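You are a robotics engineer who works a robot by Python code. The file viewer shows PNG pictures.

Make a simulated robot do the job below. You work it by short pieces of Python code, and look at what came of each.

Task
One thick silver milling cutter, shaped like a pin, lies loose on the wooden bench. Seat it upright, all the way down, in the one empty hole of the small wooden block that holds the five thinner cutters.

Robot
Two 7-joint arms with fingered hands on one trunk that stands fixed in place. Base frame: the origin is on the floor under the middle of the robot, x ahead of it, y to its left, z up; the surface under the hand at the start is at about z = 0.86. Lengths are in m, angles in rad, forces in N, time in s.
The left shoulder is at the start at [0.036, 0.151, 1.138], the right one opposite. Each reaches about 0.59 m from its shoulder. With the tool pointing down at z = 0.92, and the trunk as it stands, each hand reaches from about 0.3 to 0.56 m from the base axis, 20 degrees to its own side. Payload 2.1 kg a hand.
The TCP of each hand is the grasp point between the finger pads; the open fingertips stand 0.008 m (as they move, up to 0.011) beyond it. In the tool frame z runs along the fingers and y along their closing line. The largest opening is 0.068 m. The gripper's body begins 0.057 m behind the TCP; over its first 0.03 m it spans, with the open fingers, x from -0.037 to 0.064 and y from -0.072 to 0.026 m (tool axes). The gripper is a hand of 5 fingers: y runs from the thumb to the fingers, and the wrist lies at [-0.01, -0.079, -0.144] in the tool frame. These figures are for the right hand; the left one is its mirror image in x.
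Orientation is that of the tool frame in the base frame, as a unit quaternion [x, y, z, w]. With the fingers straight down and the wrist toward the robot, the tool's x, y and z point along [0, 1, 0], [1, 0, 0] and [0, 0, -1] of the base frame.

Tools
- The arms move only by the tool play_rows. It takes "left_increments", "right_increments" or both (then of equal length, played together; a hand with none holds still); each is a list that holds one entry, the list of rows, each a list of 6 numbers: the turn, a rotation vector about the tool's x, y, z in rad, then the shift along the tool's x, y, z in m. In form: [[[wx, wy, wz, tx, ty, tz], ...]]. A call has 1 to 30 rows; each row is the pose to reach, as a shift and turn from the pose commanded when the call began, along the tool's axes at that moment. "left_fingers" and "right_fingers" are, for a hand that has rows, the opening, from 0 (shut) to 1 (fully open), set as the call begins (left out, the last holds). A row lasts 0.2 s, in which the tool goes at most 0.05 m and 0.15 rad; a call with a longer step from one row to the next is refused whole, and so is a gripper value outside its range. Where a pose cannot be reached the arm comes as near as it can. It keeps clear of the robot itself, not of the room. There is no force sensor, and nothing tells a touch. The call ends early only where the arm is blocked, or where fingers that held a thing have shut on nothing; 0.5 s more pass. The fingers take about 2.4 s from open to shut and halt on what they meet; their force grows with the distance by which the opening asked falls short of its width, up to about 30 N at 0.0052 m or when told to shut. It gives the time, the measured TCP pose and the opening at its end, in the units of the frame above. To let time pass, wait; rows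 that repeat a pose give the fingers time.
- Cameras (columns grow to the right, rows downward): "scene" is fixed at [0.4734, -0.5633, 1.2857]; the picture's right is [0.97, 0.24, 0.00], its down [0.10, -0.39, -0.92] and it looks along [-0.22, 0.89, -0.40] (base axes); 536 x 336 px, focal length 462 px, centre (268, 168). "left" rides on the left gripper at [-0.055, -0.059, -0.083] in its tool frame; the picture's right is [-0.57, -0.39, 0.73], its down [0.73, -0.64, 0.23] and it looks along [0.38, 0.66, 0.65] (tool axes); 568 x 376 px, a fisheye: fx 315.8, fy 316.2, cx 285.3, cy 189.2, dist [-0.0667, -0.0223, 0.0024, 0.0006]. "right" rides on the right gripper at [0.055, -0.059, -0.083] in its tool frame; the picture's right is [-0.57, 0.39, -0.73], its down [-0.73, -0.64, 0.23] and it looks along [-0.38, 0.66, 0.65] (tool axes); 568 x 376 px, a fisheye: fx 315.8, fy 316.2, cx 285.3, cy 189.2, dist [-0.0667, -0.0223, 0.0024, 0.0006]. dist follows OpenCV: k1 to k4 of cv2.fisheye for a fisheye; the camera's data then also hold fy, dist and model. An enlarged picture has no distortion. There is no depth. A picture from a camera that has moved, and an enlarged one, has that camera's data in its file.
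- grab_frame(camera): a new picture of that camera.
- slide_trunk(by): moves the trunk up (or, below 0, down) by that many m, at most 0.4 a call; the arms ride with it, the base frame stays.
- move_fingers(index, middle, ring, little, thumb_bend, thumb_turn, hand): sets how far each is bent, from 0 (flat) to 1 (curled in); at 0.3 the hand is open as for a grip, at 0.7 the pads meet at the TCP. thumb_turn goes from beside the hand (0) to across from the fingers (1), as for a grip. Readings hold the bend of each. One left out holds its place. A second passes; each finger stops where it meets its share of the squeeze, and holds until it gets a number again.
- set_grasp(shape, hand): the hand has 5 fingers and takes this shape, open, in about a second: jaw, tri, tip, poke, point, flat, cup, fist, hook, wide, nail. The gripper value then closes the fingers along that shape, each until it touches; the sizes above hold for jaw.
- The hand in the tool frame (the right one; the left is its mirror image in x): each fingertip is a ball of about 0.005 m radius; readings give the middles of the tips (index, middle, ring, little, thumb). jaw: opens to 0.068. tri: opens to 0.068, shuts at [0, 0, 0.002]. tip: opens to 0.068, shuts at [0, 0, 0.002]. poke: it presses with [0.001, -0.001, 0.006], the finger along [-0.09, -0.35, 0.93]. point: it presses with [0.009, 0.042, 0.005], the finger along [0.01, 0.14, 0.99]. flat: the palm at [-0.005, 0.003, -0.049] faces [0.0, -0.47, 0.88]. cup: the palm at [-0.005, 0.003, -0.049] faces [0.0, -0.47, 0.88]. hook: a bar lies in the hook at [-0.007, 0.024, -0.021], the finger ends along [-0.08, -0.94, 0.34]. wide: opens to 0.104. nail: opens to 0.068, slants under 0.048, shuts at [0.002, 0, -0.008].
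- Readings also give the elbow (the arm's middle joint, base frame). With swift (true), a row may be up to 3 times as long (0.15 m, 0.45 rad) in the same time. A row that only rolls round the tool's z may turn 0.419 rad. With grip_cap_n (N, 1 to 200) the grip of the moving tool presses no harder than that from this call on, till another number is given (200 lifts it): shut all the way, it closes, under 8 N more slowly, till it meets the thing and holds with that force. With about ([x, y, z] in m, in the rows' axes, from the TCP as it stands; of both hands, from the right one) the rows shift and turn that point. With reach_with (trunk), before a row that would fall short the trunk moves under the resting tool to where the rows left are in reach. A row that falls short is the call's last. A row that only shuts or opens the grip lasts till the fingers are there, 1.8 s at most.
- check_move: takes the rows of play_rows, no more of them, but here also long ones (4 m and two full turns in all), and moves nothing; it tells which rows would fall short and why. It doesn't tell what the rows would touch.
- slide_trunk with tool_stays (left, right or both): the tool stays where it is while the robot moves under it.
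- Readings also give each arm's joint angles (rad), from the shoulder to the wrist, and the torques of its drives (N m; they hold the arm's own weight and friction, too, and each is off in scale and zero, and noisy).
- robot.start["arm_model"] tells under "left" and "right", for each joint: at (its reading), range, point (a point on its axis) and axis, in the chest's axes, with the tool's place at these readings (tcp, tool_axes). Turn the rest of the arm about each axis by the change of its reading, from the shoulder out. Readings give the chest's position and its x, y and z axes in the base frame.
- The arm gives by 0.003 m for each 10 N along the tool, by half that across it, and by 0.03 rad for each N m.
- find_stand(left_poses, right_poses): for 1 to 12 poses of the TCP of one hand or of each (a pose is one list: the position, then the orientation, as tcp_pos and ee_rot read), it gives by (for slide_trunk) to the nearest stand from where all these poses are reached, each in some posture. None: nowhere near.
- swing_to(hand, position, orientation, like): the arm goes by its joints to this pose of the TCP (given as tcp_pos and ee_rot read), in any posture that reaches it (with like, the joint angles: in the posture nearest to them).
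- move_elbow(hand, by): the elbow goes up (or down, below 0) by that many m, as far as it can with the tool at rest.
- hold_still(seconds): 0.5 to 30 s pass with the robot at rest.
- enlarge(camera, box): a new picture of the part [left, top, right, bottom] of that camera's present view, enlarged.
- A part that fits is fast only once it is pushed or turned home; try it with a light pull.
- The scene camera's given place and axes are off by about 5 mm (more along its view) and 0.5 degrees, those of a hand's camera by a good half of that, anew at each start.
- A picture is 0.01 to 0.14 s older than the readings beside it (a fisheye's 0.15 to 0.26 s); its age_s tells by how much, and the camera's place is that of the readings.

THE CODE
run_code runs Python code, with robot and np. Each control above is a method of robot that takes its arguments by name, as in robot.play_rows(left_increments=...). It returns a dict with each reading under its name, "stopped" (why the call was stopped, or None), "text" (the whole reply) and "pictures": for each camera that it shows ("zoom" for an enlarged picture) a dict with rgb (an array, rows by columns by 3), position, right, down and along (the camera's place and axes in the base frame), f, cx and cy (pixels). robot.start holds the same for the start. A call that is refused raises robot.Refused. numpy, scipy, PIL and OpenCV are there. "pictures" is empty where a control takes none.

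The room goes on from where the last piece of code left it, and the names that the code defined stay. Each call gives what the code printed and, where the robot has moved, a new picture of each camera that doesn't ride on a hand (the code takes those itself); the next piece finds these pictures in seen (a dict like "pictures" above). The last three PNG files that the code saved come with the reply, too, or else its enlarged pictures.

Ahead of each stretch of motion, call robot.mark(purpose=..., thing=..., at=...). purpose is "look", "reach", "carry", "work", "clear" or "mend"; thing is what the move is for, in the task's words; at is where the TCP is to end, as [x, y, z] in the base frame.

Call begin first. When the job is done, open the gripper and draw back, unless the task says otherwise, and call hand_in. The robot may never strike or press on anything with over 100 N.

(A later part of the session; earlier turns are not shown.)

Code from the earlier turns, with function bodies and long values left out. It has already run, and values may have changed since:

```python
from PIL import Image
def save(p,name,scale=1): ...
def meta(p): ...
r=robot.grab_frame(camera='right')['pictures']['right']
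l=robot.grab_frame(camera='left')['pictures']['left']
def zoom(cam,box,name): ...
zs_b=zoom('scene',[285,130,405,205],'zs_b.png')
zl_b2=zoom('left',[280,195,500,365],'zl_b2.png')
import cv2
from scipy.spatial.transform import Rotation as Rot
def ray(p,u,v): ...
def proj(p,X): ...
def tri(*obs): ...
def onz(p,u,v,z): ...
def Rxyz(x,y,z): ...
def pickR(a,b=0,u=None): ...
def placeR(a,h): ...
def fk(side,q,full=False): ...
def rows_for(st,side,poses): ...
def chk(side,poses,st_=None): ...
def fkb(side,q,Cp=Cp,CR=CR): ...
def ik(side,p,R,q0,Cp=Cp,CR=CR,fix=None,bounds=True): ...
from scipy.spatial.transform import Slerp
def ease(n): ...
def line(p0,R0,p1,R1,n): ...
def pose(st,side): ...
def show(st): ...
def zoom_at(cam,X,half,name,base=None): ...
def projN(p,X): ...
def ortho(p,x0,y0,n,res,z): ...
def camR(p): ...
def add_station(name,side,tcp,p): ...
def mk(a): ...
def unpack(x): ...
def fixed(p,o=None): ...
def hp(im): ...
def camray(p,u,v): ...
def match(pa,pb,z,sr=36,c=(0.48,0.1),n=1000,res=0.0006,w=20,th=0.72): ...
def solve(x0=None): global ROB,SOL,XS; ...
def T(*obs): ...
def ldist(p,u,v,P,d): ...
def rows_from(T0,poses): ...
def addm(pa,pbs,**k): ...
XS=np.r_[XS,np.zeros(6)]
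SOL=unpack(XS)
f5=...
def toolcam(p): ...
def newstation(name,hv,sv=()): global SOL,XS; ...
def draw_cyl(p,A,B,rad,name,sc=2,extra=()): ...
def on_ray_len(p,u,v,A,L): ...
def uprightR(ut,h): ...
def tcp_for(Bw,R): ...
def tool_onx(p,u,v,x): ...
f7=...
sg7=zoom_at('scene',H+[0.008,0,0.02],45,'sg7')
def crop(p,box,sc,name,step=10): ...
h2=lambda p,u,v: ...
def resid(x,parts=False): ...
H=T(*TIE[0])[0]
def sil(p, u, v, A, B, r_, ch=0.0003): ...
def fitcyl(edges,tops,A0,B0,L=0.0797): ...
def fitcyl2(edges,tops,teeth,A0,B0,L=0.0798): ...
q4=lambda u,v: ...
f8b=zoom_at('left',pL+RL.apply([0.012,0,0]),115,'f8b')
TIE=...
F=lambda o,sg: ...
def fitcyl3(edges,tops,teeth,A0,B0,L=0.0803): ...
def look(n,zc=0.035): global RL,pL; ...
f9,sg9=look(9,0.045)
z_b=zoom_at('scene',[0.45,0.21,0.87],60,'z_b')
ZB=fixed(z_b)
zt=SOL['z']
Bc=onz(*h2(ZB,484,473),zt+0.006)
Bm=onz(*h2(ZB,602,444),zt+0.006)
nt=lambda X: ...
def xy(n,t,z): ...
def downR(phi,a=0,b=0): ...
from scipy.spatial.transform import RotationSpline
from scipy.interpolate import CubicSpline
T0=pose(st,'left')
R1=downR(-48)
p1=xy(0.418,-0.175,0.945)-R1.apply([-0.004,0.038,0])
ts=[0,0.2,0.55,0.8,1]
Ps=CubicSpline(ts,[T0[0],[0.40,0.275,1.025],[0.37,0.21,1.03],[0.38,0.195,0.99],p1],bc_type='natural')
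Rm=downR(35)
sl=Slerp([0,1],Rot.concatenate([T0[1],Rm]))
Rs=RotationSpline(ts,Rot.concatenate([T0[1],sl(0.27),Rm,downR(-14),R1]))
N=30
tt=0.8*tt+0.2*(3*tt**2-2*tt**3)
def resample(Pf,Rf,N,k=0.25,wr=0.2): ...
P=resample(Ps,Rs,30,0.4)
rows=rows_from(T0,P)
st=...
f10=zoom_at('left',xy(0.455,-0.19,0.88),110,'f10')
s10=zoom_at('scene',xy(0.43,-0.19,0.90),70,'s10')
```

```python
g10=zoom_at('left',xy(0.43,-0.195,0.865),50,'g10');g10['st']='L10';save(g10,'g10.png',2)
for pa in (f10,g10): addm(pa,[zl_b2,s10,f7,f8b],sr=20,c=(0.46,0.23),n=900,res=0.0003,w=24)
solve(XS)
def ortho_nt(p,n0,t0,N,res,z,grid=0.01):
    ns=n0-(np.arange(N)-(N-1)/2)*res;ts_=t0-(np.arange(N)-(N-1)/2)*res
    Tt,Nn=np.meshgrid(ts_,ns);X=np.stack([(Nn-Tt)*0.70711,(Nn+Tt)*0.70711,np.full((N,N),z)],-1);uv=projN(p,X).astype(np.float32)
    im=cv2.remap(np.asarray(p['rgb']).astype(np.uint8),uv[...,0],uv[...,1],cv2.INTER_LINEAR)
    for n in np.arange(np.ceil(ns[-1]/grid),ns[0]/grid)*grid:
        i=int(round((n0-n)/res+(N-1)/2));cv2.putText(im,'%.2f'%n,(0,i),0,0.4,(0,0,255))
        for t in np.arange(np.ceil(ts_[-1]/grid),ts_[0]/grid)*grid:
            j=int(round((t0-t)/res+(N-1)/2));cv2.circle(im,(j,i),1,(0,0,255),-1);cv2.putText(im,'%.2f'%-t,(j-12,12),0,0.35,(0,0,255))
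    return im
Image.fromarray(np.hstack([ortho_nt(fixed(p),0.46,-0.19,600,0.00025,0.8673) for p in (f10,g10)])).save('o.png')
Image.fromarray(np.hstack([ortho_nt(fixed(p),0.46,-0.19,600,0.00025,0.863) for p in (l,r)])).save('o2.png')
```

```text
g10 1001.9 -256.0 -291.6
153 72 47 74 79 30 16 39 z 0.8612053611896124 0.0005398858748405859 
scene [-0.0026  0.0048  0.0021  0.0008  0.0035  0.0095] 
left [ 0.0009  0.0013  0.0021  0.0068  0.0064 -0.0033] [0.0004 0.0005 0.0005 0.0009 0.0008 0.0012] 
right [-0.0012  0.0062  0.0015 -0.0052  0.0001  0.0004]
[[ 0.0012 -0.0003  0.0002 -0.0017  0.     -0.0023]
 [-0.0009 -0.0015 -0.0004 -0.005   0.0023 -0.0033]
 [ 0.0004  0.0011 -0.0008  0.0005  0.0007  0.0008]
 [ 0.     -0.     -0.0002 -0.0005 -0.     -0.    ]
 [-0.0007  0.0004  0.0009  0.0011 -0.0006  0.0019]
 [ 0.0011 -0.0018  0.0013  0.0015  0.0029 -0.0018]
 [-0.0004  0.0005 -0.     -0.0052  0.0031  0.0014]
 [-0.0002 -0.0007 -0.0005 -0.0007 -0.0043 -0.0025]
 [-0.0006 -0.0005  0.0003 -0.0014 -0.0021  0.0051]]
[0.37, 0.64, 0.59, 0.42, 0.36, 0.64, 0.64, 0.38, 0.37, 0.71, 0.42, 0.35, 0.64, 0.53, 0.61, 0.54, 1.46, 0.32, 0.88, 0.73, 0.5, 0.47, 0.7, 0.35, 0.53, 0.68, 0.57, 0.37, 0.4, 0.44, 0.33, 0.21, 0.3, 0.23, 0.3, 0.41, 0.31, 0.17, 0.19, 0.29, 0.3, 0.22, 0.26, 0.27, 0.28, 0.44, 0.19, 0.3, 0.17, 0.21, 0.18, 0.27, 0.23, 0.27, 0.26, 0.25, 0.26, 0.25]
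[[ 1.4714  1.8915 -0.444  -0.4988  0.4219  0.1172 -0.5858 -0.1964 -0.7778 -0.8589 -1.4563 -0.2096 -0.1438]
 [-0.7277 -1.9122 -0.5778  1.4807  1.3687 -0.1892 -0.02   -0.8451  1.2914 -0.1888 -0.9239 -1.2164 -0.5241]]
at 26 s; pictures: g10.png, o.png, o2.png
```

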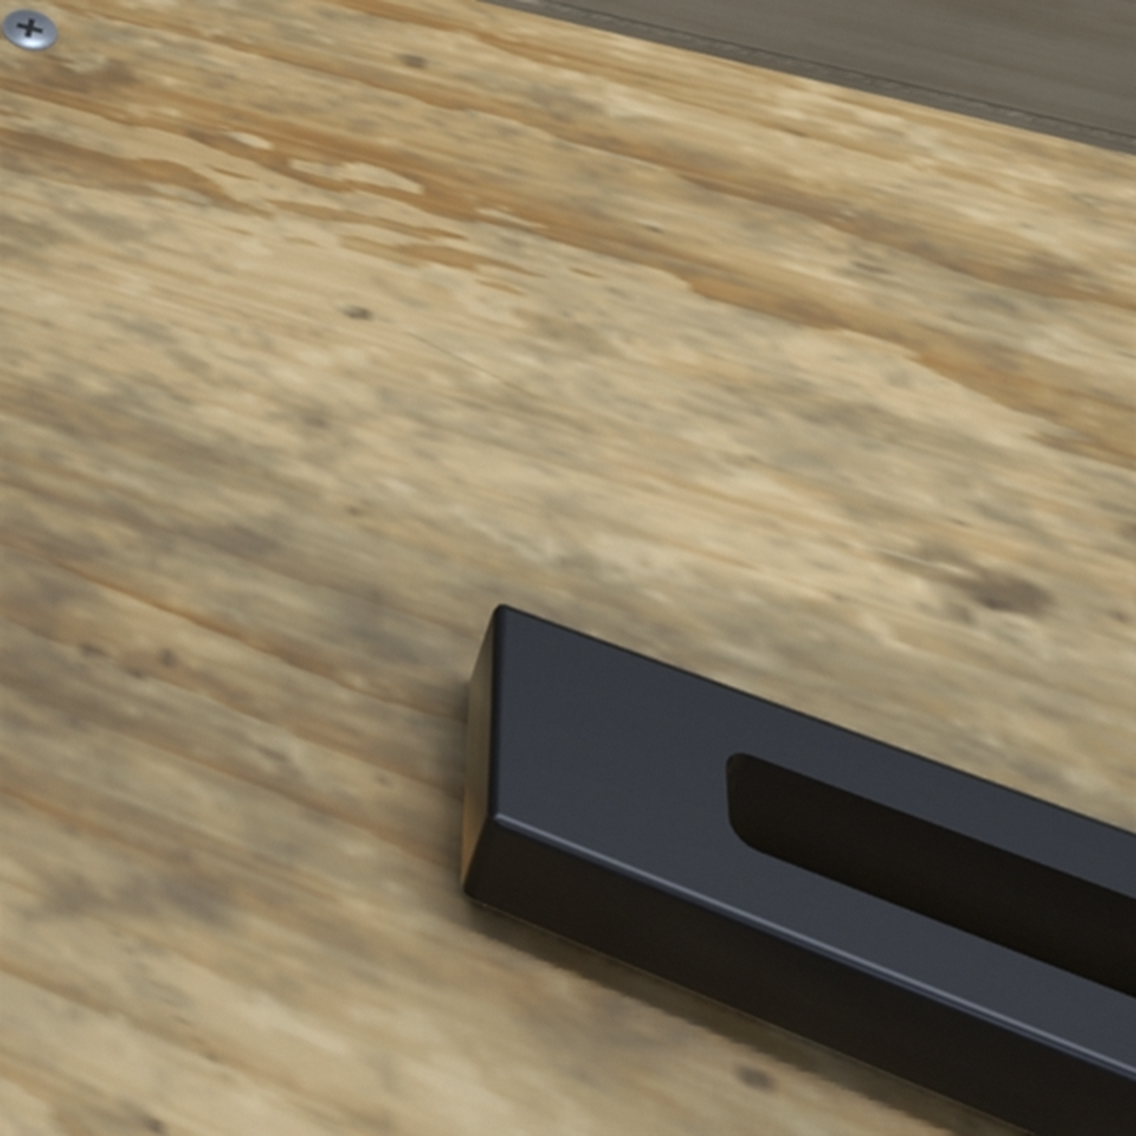

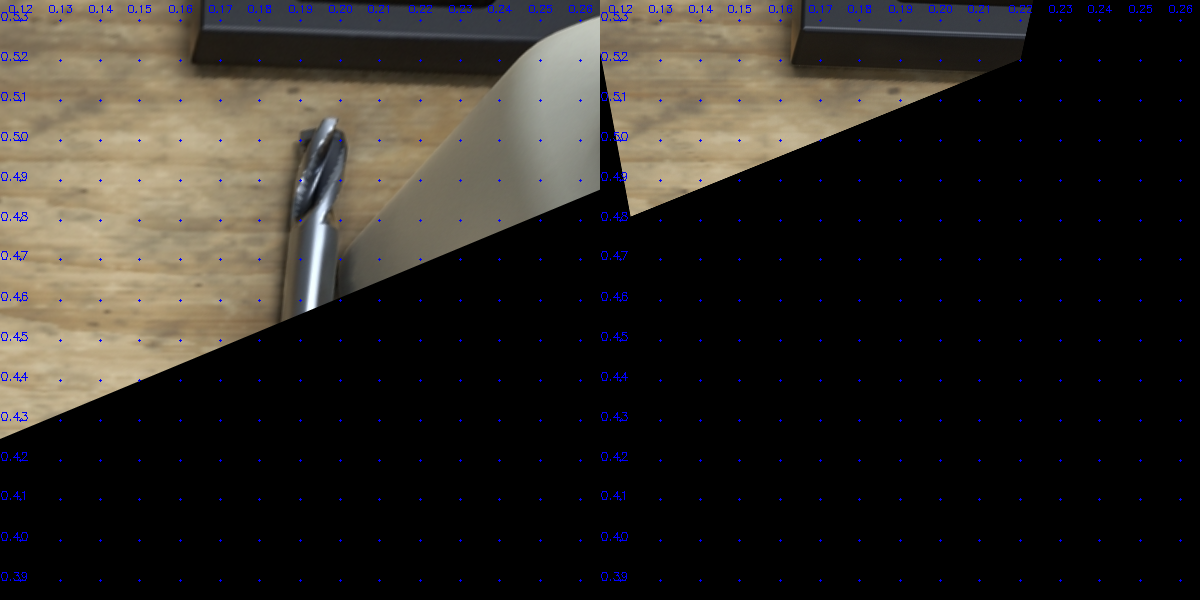

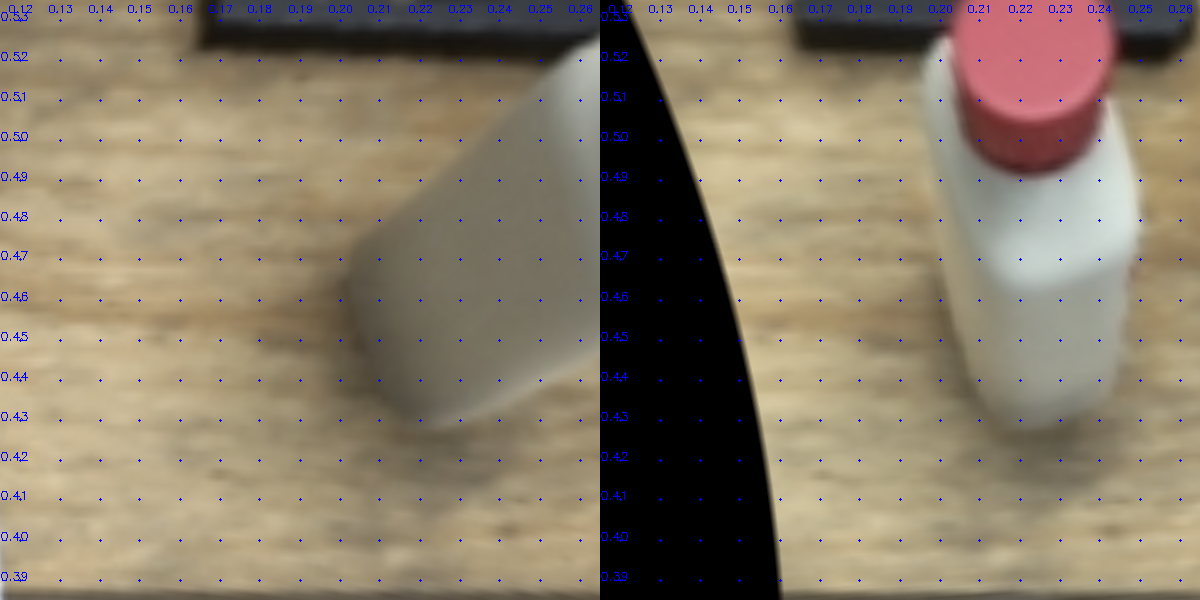

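```python
st=robot.set_grasp(shape='tip',hand='left');print(st['left_fingertips'])
T0=pose(st,'left');IX=np.array(st['left_fingertips'][0])
R1=downR(-42,8);p1=xy(0.418,-0.188,0.925)-R1.apply(IX)
ts=[0,0.38,0.72,1]
Ps=CubicSpline(ts,[T0[0],[0.372,0.215,1.03],[0.378,0.19,0.985],p1],bc_type='natural')
Rs=RotationSpline(ts,Rot.concatenate([T0[1],downR(30,-5),downR(-12,6),R1]))
P=resample(Ps,Rs,21,0.4);rows=rows_from(T0,P)
print(max((P[i][1].inv()*P[i+1][1]).magnitude() for i in range(len(P)-1)))
for p,R in P[::3]+[P[-1]]: print(nt(p+R.apply(IX)),nt(p+R.apply([0.035,0.027,-0.03])),nt(p+R.apply([0.01,-0.079,-0.144])),nt(p+R.apply([-0.055,-0.059,-0.083])))
c=robot.check_move(left_increments=[rows]);print(c['text'])
if c['text'].startswith('every'):
    st=robot.play_rows(left_increments=[rows]);show(st)
    f11=zoom_at('left',xy(0.44,-0.19,0.89),100,'f11');save(f11,'f11.png',2)
    s11=zoom_at('scene',xy(0.42,-0.19,0.92),80,'s11');save(s11,'s11.png',2)
    newstation('L11',[f11],[s11])
```

```text
[[-0.0019, 0.0339, 0.0026], [0.0063, -0.0041, -0.0299], [0.0158, -0.0047, -0.0365], [0.0238, -0.006, -0.0426], [0.0011, -0.0376, 0.0012]]
0.15240271276989473
[ 0.4909 -0.0725  1.0427] [ 0.4557 -0.0391  1.0321] [ 0.3116 -0.0671  1.0896] [ 0.3816 -0.1228  1.1083]
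[ 0.481  -0.0852  1.0433] [ 0.4531 -0.044   1.0448] [ 0.3142 -0.0552  1.1185] [ 0.3718 -0.1261  1.1152]
[ 0.4671 -0.1015  1.0394] [ 0.4523 -0.0569  1.0558] [ 0.3275 -0.0545  1.152 ] [ 0.3619 -0.1333  1.1212]
[ 0.4482 -0.1209  1.0283] [ 0.451  -0.0805  1.0571] [ 0.3441 -0.0681  1.1724] [ 0.3467 -0.1415  1.118 ]
[ 0.4285 -0.144   1.0071] [ 0.4458 -0.1128  1.0417] [ 0.347  -0.075   1.1587] [ 0.3228 -0.1346  1.0938]
[ 0.4179 -0.1651  0.9772] [ 0.4431 -0.1426  1.0136] [ 0.3575 -0.0689  1.1237] [ 0.3175 -0.1153  1.0559]
[ 0.417  -0.181   0.9432] [ 0.4472 -0.1675  0.9803] [ 0.3863 -0.0715  1.0896] [ 0.3353 -0.103   1.0206]
[ 0.418 -0.188  0.925] [ 0.4496 -0.1794  0.9624] [ 0.4035 -0.0757  1.0718] [ 0.3487 -0.0986  1.0024]
every row is in reach
left fingertips at the last pose, as now bent (base frame): [[0.43, 0.162, 0.925], [0.402, 0.19, 0.958], [0.408, 0.197, 0.967], [0.412, 0.203, 0.973], [0.377, 0.212, 0.927]]
Traceback (most recent call last):
  File "code40", line 13, in <module>
    st=robot.play_rows(left_increments=[rows]);show(st)
Refused: row 10 steps farther than a row can; nothing moved
at 27 s; pictures: scene
```

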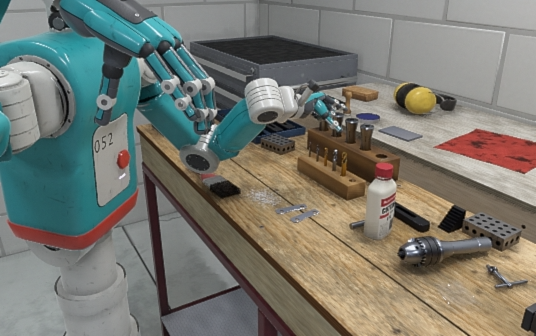

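```python
IX=np.array([-0.002,0.038,0.002]);p1=xy(0.418,-0.188,0.925)-R1.apply(IX)
Ps=CubicSpline(ts,[T0[0],[0.372,0.215,1.03],[0.378,0.19,0.985],p1],bc_type='natural')
P=resample(Ps,Rs,23,0.4);rows=rows_from(T0,P)
st=robot.play_rows(left_increments=[rows]);show(st)
f11=zoom_at('left',xy(0.44,-0.19,0.89),100,'f11');save(f11,'f11.png',2)
s11=zoom_at('scene',xy(0.42,-0.19,0.92),80,'s11');save(s11,'s11.png',2)
newstation('L11',[f11],[s11])
```

```text
stopped None t 32.0
left_tcp_pos [0.4021, 0.1883, 0.927]
left_ee_rot [0.911, 0.406, 0.064, -0.027]
left_width 0.0634
left_bend [0.31, 0.93, 0.95, 0.97, 0.34, 0.97]
left_fingertips [[-0.0016, 0.0375, 0.0019], [0.006, -0.0022, -0.0305], [0.0158, -0.0047, -0.0365], [0.0248, -0.006, -0.0402], [0.0, -0.0384, 0.001]]
left_joint angles [0.752, 0.88, -0.606, 1.709, 1.101, -1.15, -0.283]
left_joint torques [4.34, 2.48, 2.18, 1.17, 0.0, 0.11, 0.0]
left_elbow [0.1466, 0.3109, 1.0356]
right_tcp_pos [0.3089, -0.2715, 1.1903]
chest position [0.0208, -0.0008, 1.1402]
chest axes [[0.9972, 0.0, -0.0753], [0.0, 1.0, 0.0003], [0.0753, -0.0003, 0.9972]]
trunk travel left (down, up) [-0.379, 0.525]
f11 788.7 219.3 189.0
s11 1546.3 3.3 70.8
at 32 s; pictures: scene, f11.png, s11.png
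```

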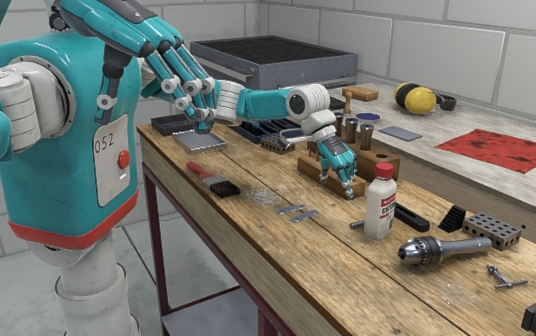

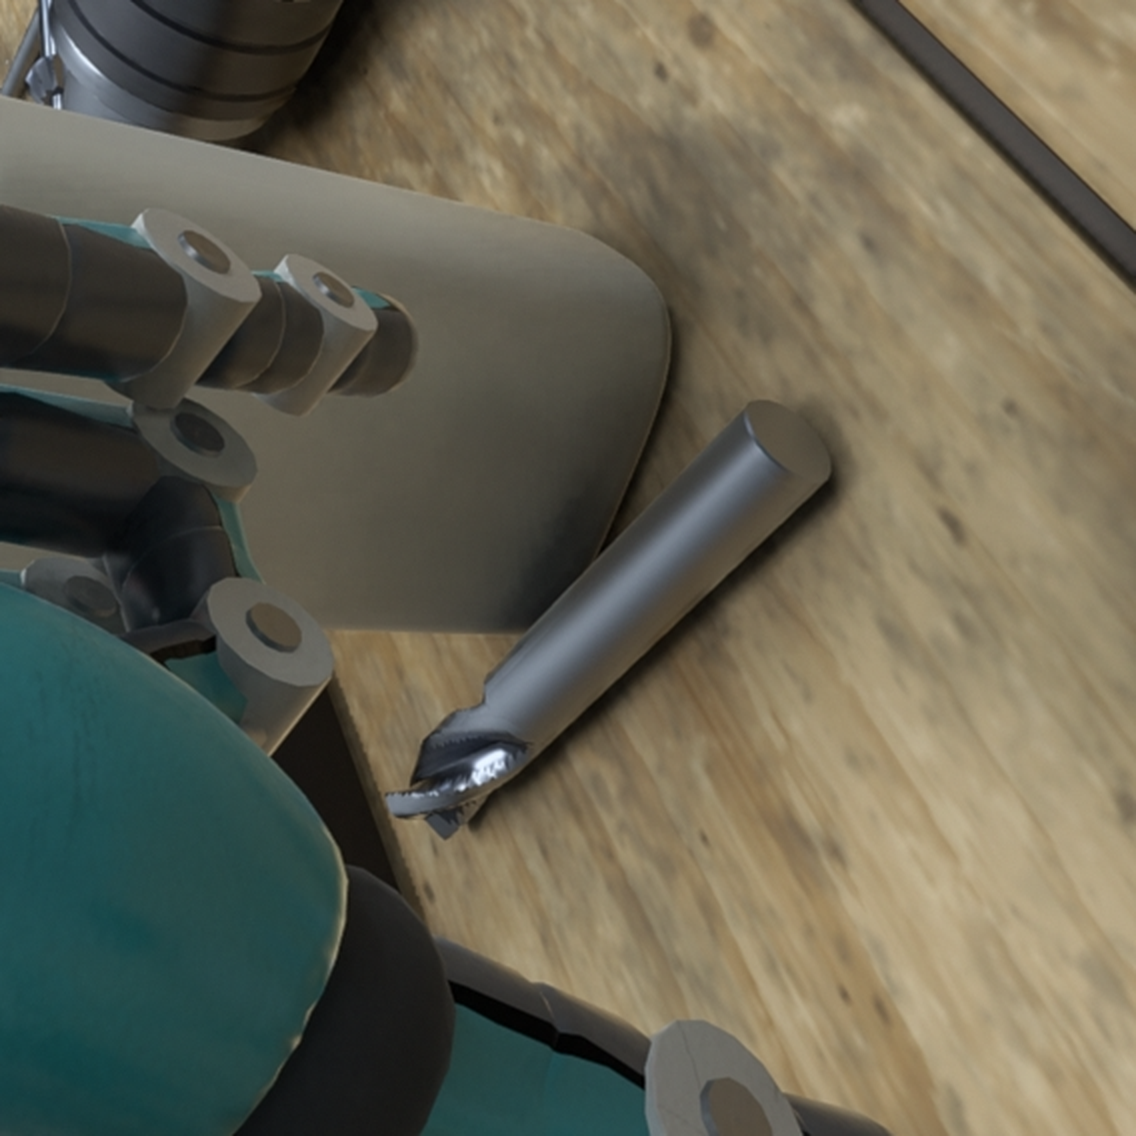

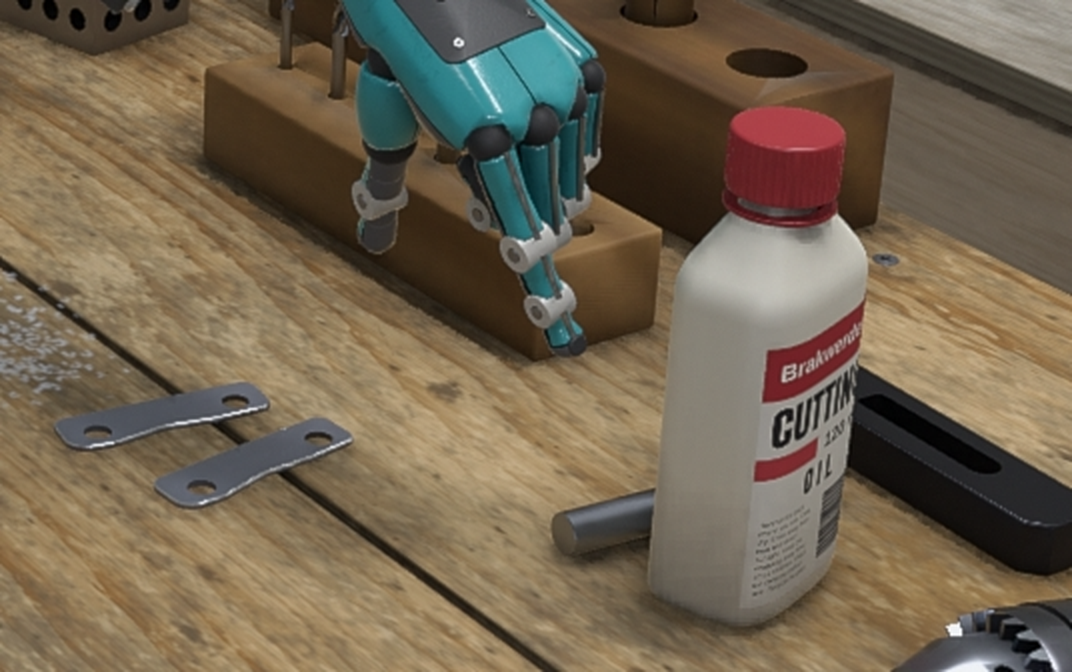

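```python
addm(f11,[zl_b2,s11,f10,z_b,f5],sr=20,c=(0.44,0.17),n=900,res=0.0003,w=24)
TIE+=[[h2(f11,787,441),h2(s11,565,535),h2(z_b,484,473)],[h2(f11,205,251),h2(s11,513,255)],[h2(f11,334,290),h2(s11,536,312)],[h2(f11,274,627),h2(s11,477,214)]]
import io,contextlib
def qsolve():
    with contextlib.redirect_stdout(io.StringIO()): solve(XS)
    print('z',SOL['z'],'last',XS[-6:])
qsolve();T11=SOL['TL11']
for t in TIE[-4:]: o=T(*t);print(nt(o[0]),o[1],T11[1].inv().apply(o[0]-T11[0]))
print('mid pip',tool_onx(f11,99,216,-0.001))
Image.fromarray(np.hstack([ortho_nt(fixed(f11),0.46,-0.19,600,0.0002,z) for z in (0.8673,0.8635)])).save('o.png')
```

```text
7 38 15 42 6 z 0.86106733689243 last [-0.0008 -0.0006  0.0011 -0.0005 -0.0013  0.0003]
[ 0.423  -0.1887  0.8668] [0.0, 0.0003, 0.0002] [-0.0041  0.0377  0.0614]
[ 0.4063 -0.1799  0.9493] [0.0, 0.0] [-0.0086  0.0284 -0.0225]
[ 0.4111 -0.1848  0.934 ] [0.0001, 0.0001] [-0.0063  0.0335 -0.0067]
[ 0.4157 -0.1535  0.9481] [0.0, 0.0] [ 0.0019  0.0025 -0.0199]
mid pip [-0.001   0.0173 -0.0224]
at 32 s; pictures: o.png
```

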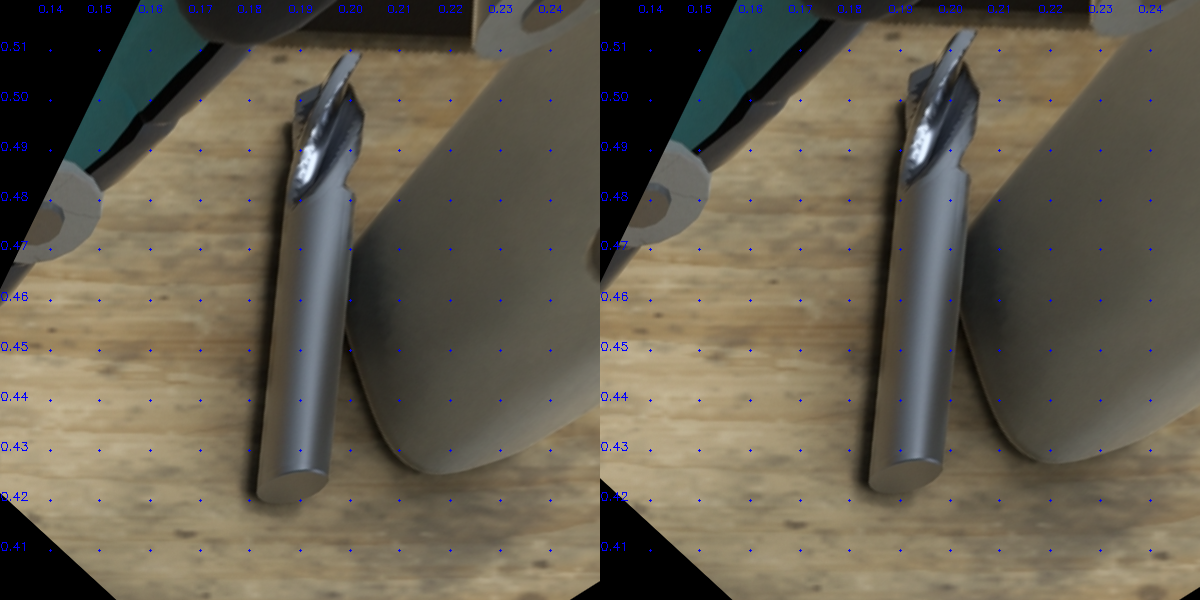

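```python
IX=np.array([-0.0015,0.0378,0.002])
tips=[(0.4195,-0.194,0.915),(0.422,-0.200,0.898),(0.4235,-0.2025,0.883),(0.4245,-0.2028,0.873),(0.425,-0.2028,0.8682),(0.426,-0.2015,0.8675),(0.4275,-0.199,0.8675)]
tips+=[(0.4275+0.0015*i,-0.199+0.003*i,0.8675) for i in range(1,10)]+[(0.4417,-0.1705,0.8675),(0.442,-0.17,0.8675)]
P=[(xy(*t)-R1.apply(IX),R1) for t in tips];rows=rows_from(T11,P)
c=robot.check_move(left_increments=[rows]);print(c['text'])
if c['text'].startswith('every'):
    st=robot.play_rows(left_increments=[rows]);show(st)
    pL,RL=pose(st,'left')
    f12=zoom_at('left',pL+RL.apply([0.0,0.015,0]),115,'f12');save(f12,'f12.png',2)
    s12=zoom_at('scene',xy(0.45,-0.17,0.89),70,'s12');save(s12,'s12.png',2)
    newstation('L12',[f12],[s12])
```

```text
every row is in reach
left fingertips at the last pose, as now bent (base frame): [[0.432, 0.194, 0.867], [0.405, 0.222, 0.901], [0.409, 0.231, 0.908], [0.413, 0.237, 0.913], [0.377, 0.246, 0.868]]
stopped None t 35.8
left_tcp_pos [0.4064, 0.2199, 0.8693]
left_ee_rot [0.913, 0.403, 0.063, -0.027]
left_width 0.0636
left_bend [0.31, 0.93, 0.95, 0.97, 0.34, 0.97]
left_fingertips [[-0.0016, 0.0375, 0.0019], [0.006, -0.0022, -0.0305], [0.0158, -0.0047, -0.0365], [0.0248, -0.006, -0.0402], [0.0, -0.0384, 0.001]]
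left_joint angles [0.651, 0.859, -0.607, 1.475, 1.175, -0.967, -0.539]
left_joint torques [4.91, 2.36, 2.01, 0.81, 0.13, 0.08, -0.08]
left_elbow [0.1392, 0.3051, 1.0232]
right_tcp_pos [0.3089, -0.2714, 1.1903]
chest position [0.0207, -0.0007, 1.1402]
chest axes [[0.9972, 0.0, -0.0752], [0.0, 1.0, 0.0003], [0.0752, -0.0003, 0.9972]]
trunk travel left (down, up) [-0.379, 0.525]
f12 661.1 273.3 192.2
s12 1762.4 -48.9 30.5
at 36 s; pictures: scene, f12.png, s12.png
```

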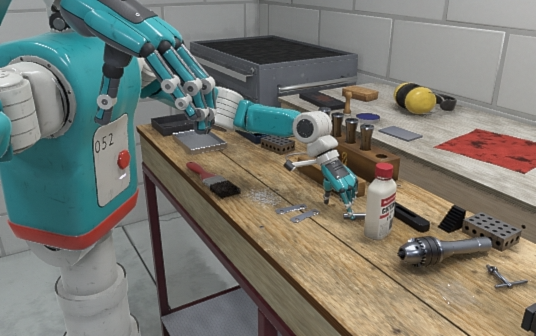

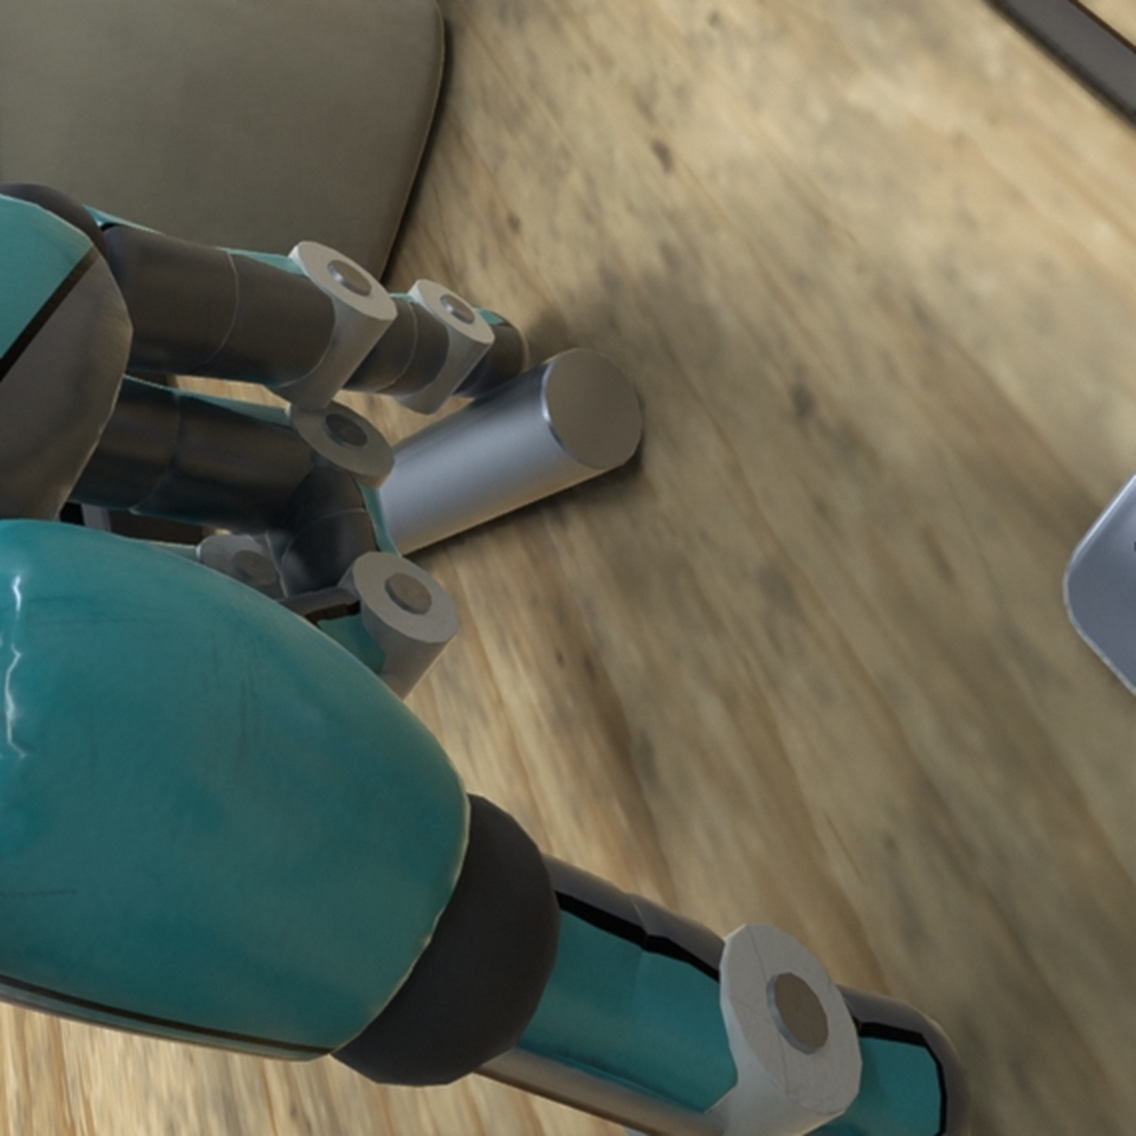

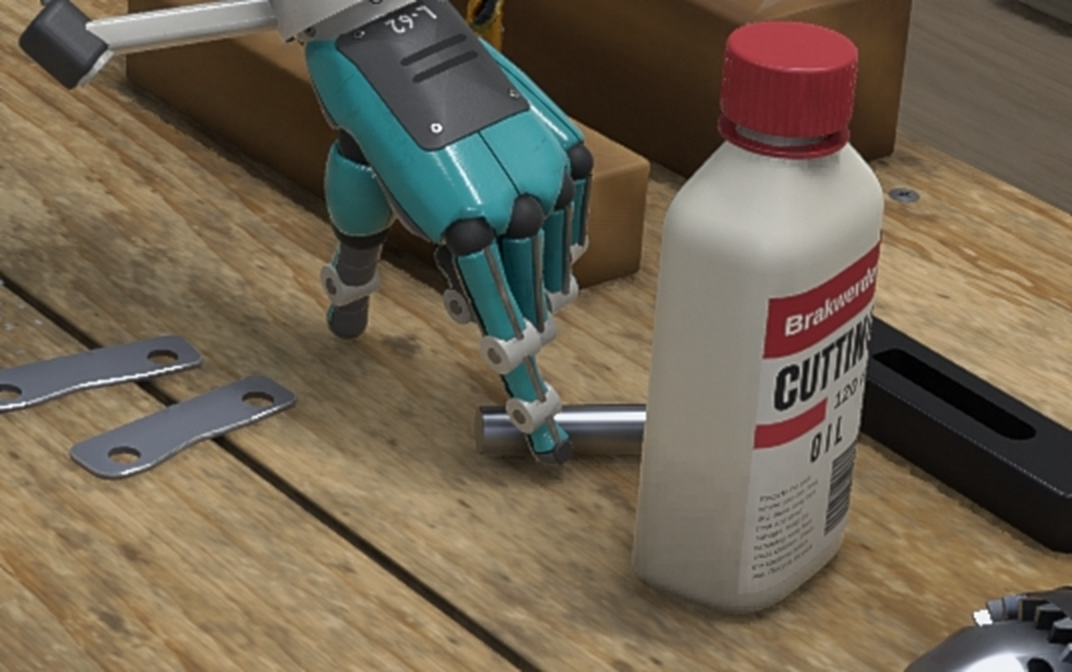

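```python
addm(f12,[f11,s12,f10,z_b],sr=20,c=(0.42,0.2),n=700,res=0.00025,w=24)
TIE+=[[h2(f12,593,409),h2(s12,481,429)],[h2(f12,349,277),h2(s12,495,354)],[h2(f12,457,308),h2(s12,521,416)]]
qsolve();T12=SOL['TL12']
Bc=T(*TIE[-3])[0];print(nt(Bc))
Bm=onz(*h2(fixed(s12),644,429),0.867);Bm2=onz(*h2(fixed(f12),400,498),0.867)
print(nt(Bm),nt(Bm2),[np.degrees(np.arctan2(*(b-Bc)[[1,0]])) for b in (Bm,Bm2)])
print(nt(T12[0]),nt(T12[0]+T12[1].apply(IX)),nt(T12[0]+T12[1].apply([0,-0.0384,0.001])))
print(nt(onz(*h2(fixed(s12),792,46),0.989)))
```

```text
19 52 12 50 z 0.8609981412856784 last [-0.0013 -0.0012  0.0013 -0.0008 -0.0003 -0.0003]
[ 0.4351 -0.1529  0.8669]
[ 0.4692 -0.173   0.867 ] [ 0.4655 -0.17    0.867 ] [np.float64(14.590172385737667), np.float64(15.645660953571147)]
[ 0.4411 -0.1318  0.8706] [ 0.4417 -0.1696  0.8685] [ 0.4395 -0.0935  0.8695]
[ 0.455  -0.2221  0.989 ]
at 36 s; pictures: none, as the robot has not moved
```

```python
uc=np.array([np.cos(np.radians(15)),np.sin(np.radians(15)),0]);pc=np.array([-uc[1],uc[0],0])
G2=Bc+0.017*uc+0.002*pc;G2[2]=0.8695;R2=downR(-64,8)
rows=rows_from(T12,line(*T12,G2,R2,8))
c=robot.check_move(left_increments=[rows]);print(c['text'][:100],nt(G2+R2.apply([0.03,0.018,-0.024])))
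if c['text'].startswith('every'):
    st=robot.play_rows(left_increments=[rows],left_fingers=0.33,grip_cap_n=5);show(st)
    pL,RL=pose(st,'left')
    f13=zoom_at('left',pL,100,'f13');s13=zoom_at('scene',xy(0.45,-0.17,0.88),45,'s13');save(s13,'s13.png',2)
    newstation('L13',[f13],[s13])
    addm(f13,[f11,f12,s12,z_b],sr=20,c=(0.42,0.2),n=700,res=0.00025,w=24);qsolve();T13=SOL['TL13']
    for i in (0,4):
        X=T13[0]+T13[1].apply(st['left_fingertips'][i]);print((X-Bc)@uc,(X-Bc)@pc,X[2]-SOL['z'])
```

```text
every row is in reach
left fingertips at the last pose, as now bent (base frame): [[0.448, 0.173, 0. [ 0.4699 -0.1853  0.8974]
stopped None t 37.8
left_tcp_pos [0.4323, 0.2081, 0.8684]
left_ee_rot [0.972, 0.224, 0.066, -0.018]
left_width 0.0226
left_bend [0.57, 0.93, 0.95, 0.97, 0.57, 1.0]
left_fingertips [[-0.0002, 0.015, 0.0018], [0.0047, -0.002, -0.0309], [0.0158, -0.0047, -0.0362], [0.0248, -0.006, -0.0402], [-0.0008, -0.0169, 0.0021]]
left_joint angles [0.89, 0.661, -0.649, 1.028, 1.408, -1.155, -1.185]
left_joint torques [5.3, 1.38, 0.98, 0.97, -0.01, 0.07, -0.02]
left_elbow [0.1817, 0.2747, 1.0303]
right_tcp_pos [0.3088, -0.2717, 1.1902]
chest position [0.0205, -0.001, 1.1402]
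chest axes [[0.9972, 0.0001, -0.075], [0.0, 1.0, 0.0005], [0.075, -0.0005, 0.9972]]
trunk travel left (down, up) [-0.379, 0.525]
f13 755.0 228.1 104.9
s13 2720.9 -221.3 -70.7
15 11 16 19 z 0.8608128225053814 last [-0.0009 -0.0008  0.0008 -0.002  -0.0009  0.0032]
0.02009347880751889 -0.01125703396094504 0.006577000727095661
0.01337668330640482 0.01993380351247483 0.006300747396035811
at 38 s; pictures: scene, f13.png, s13.png
```

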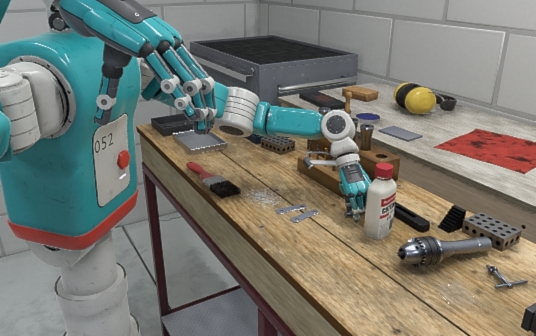

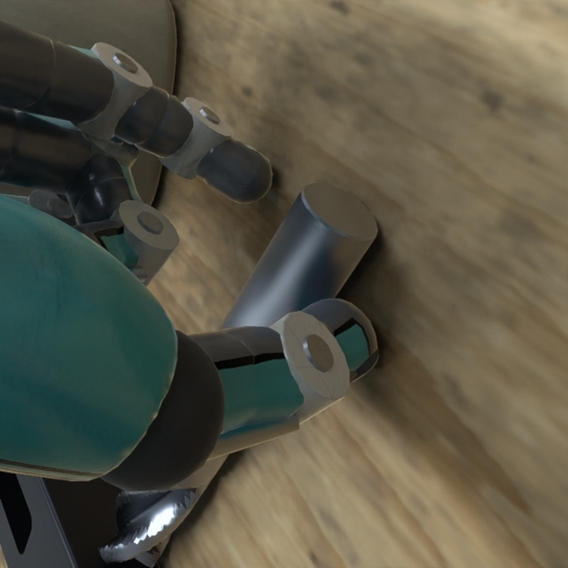

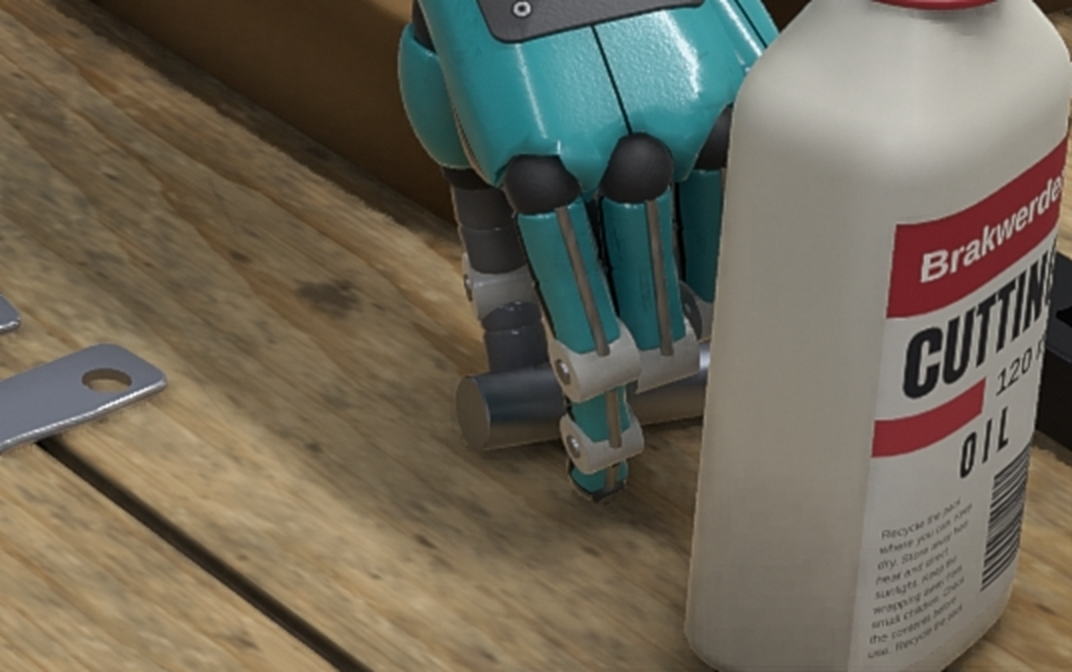

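```python
Bc=T((f13,340,210),h2(s13,472,412))[0];Ac=onz(fixed(f13),133,560,0.8668);print(nt(Bc),nt(Ac),np.degrees(np.arctan2(*(Ac-Bc)[[1,0]])))
b_=T13[1].inv().apply(Bc-T13[0]);a_=T13[1].inv().apply(Ac-T13[0]);m_=b_+(a_-b_)*(-b_[0]/(a_[0]-b_[0]));print(b_,a_,m_)
dy=float(np.clip(m_[1]+0.001,-0.004,0.004))
row=[0,0,0,0.0,dy,0.0]
st=robot.play_rows(left_increments=[[row]*7],left_fingers=0.0,grip_cap_n=5);show(st)
pL,RL=pose(st,'left')
f14=zoom_at('left',pL,100,'f14');s14=zoom_at('scene',xy(0.45,-0.17,0.88),45,'s14')
```

```text
[ 0.4416 -0.1505  0.8665] [ 0.5198 -0.1661  0.8668] 33.71147290420526
[-0.0124 -0.0043  0.0011] [ 0.066  -0.0148  0.0116] [ 0.     -0.006   0.0028]
stopped None t 39.5
left_tcp_pos [0.4316, 0.2102, 0.8673]
left_ee_rot [0.972, 0.224, 0.066, -0.018]
left_width 0.0072
left_bend [0.66, 0.97, 0.99, 1.0, 0.66, 1.0]
left_fingertips [[-0.001, 0.0078, 0.0025], [0.0049, -0.0027, -0.035], [0.0152, -0.0044, -0.0394], [0.0235, -0.0047, -0.0446], [0.0001, -0.0086, 0.0016]]
left_joint angles [0.885, 0.672, -0.642, 1.035, 1.415, -1.157, -1.19]
left_joint torques [3.92, 1.95, 1.03, 1.14, 0.14, -0.08, -0.01]
left_elbow [0.1816, 0.2742, 1.0299]
right_tcp_pos [0.309, -0.2714, 1.1903]
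chest position [0.0207, -0.0007, 1.1402]
chest axes [[0.9972, 0.0, -0.0752], [0.0, 1.0, 0.0003], [0.0752, -0.0003, 0.9972]]
trunk travel left (down, up) [-0.379, 0.525]
f14 754.1 231.3 102.2
s14 2720.9 -221.3 -70.7
at 40 s; pictures: scene, f14.png, s14.png
```

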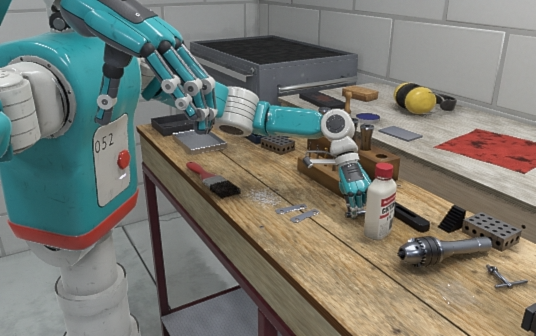

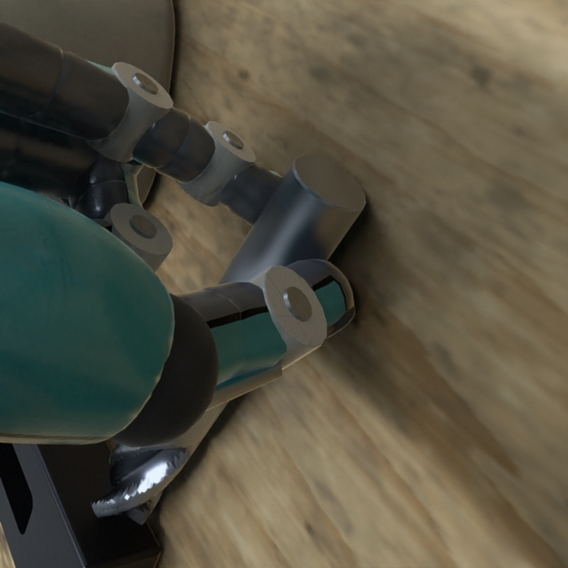

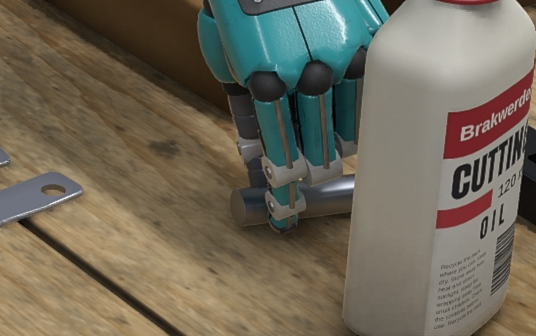

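```python
T0=pose(st,'left');back=-np.array([np.cos(np.radians(38)),np.sin(np.radians(38)),0])
P=[(T0[0]+back*b+[0,0,z],T0[1]) for b,z in ((0.002,0.003),(0.007,0.007),(0.015,0.011),(0.024,0.014),(0.03,0.015))]
st=robot.play_rows(left_increments=[rows_from(T0,P)]);show(st)
pL,RL=pose(st,'left')
f15=zoom_at('left',pL+RL.apply([0.008,0,0]),110,'f15');s15=zoom_at('scene',xy(0.44,-0.16,0.88),45,'s15');save(s15,'s15.png',2)
```

```text
stopped None t 41.0
left_tcp_pos [0.4056, 0.1921, 0.8827]
left_ee_rot [0.972, 0.225, 0.067, -0.017]
left_width 0.006
left_bend [0.65, 0.98, 1.0, 1.0, 0.67, 1.0]
left_fingertips [[-0.0019, 0.0079, 0.0037], [0.0053, -0.0021, -0.0349], [0.016, -0.0047, -0.0415], [0.0235, -0.0047, -0.0446], [0.0001, -0.0086, 0.0016]]
left_joint angles [0.77, 0.785, -0.634, 1.377, 1.379, -1.147, -0.956]
left_joint torques [5.53, 1.86, 2.0, 0.91, 0.23, 0.08, -0.09]
left_elbow [0.16, 0.2946, 1.0252]
right_tcp_pos [0.309, -0.2714, 1.1903]
chest position [0.0209, -0.0007, 1.1402]
chest axes [[0.9972, 0.0, -0.0754], [0.0, 1.0, 0.0003], [0.0754, -0.0003, 0.9972]]
trunk travel left (down, up) [-0.379, 0.525]
f15 644.4 258.1 76.4
s15 2748.9 -178.7 -70.2
at 41 s; pictures: scene, f15.png, s15.png
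```

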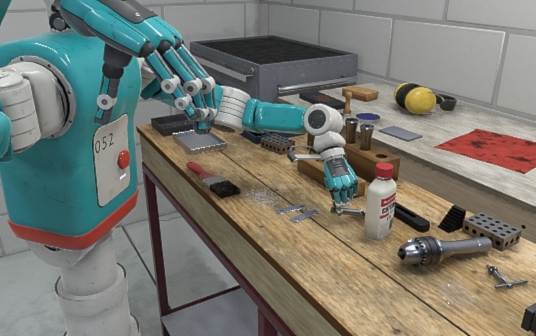

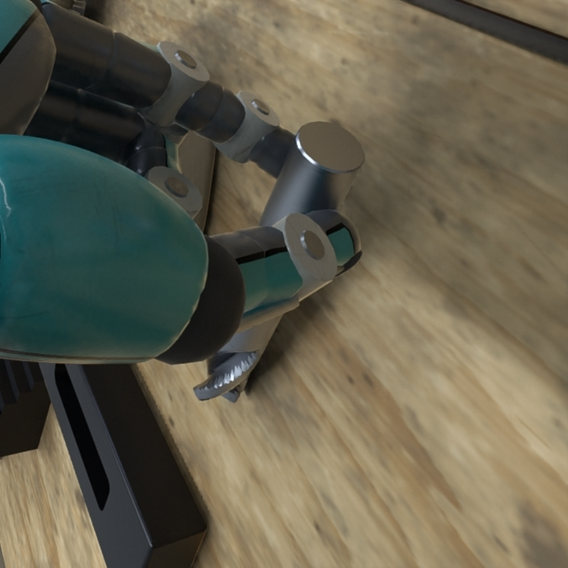

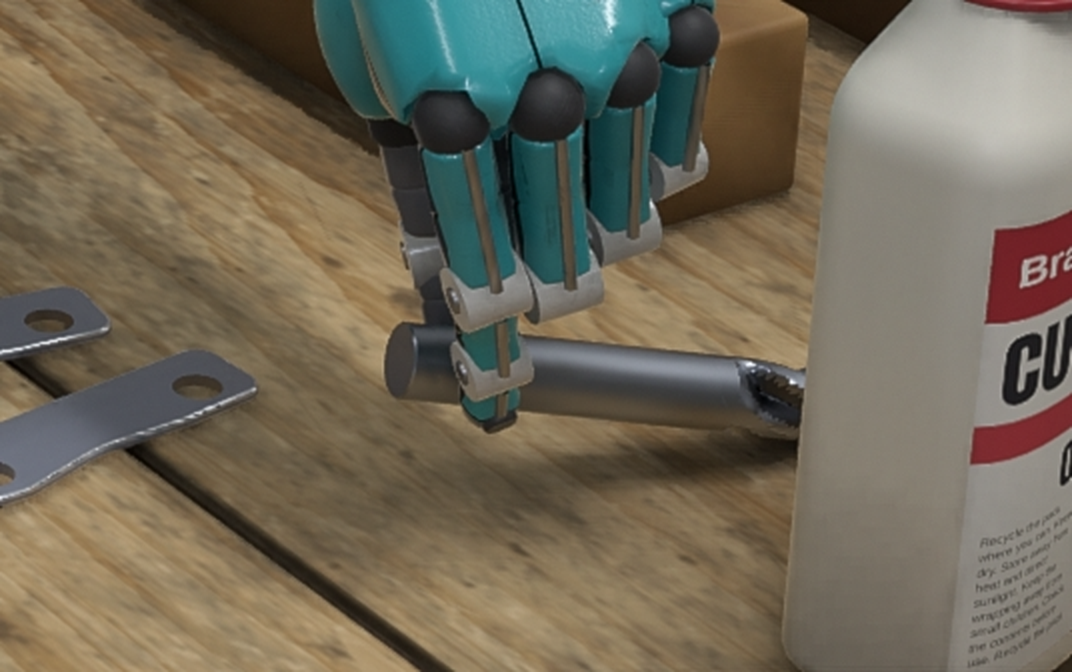

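```python
T0=pose(st,'left');back=-np.array([np.cos(np.radians(42)),np.sin(np.radians(42)),0])
P=[(T0[0]+back*b+[0,0,z],T0[1]) for b,z in ((0.005,0),(0.014,-0.002),(0.024,-0.006),(0.032,-0.011),(0.035,-0.0142),(0.035,-0.015))]
st=robot.play_rows(left_increments=[rows_from(T0,P)]);print(st['stopped'],st['left_tcp_pos'],st['left_width'])
st=robot.play_rows(left_increments=[[[0]*6]],left_fingers=0.36);show(st)
pL,RL=pose(st,'left')
f16=zoom_at('left',pL+RL.apply([0.008,0,0]),110,'f16');s16=zoom_at('scene',xy(0.42,-0.15,0.875),45,'s16');save(s16,'s16.png',2)
newstation('L16',[f16],[s16])
```

```text
None [0.38, 0.1699, 0.8682] 0.006
stopped None t 43.7
left_tcp_pos [0.3802, 0.1697, 0.8678]
left_ee_rot [0.972, 0.224, 0.066, -0.017]
left_width 0.0273
left_bend [0.55, 0.93, 0.96, 0.97, 0.54, 1.0]
left_fingertips [[-0.0001, 0.0171, 0.0029], [0.0055, -0.0021, -0.0323], [0.0163, -0.0053, -0.0375], [0.0242, -0.0051, -0.0421], [0.0007, -0.0179, 0.0017]]
left_joint angles [0.649, 0.82, -0.648, 1.569, 1.306, -1.068, -0.819]
left_joint torques [4.48, 2.45, 2.01, 1.01, 0.13, 0.12, -0.05]
left_elbow [0.1411, 0.299, 1.0133]
right_tcp_pos [0.3089, -0.2715, 1.1903]
chest position [0.0207, -0.0008, 1.1402]
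chest axes [[0.9972, 0.0, -0.0752], [0.0, 1.0, 0.0004], [0.0752, -0.0004, 0.9972]]
trunk travel left (down, up) [-0.379, 0.525]
f16 646.0 261.0 79.1
s16 2720.9 -103.4 -82.5
at 44 s; pictures: scene, f16.png, s16.png
```

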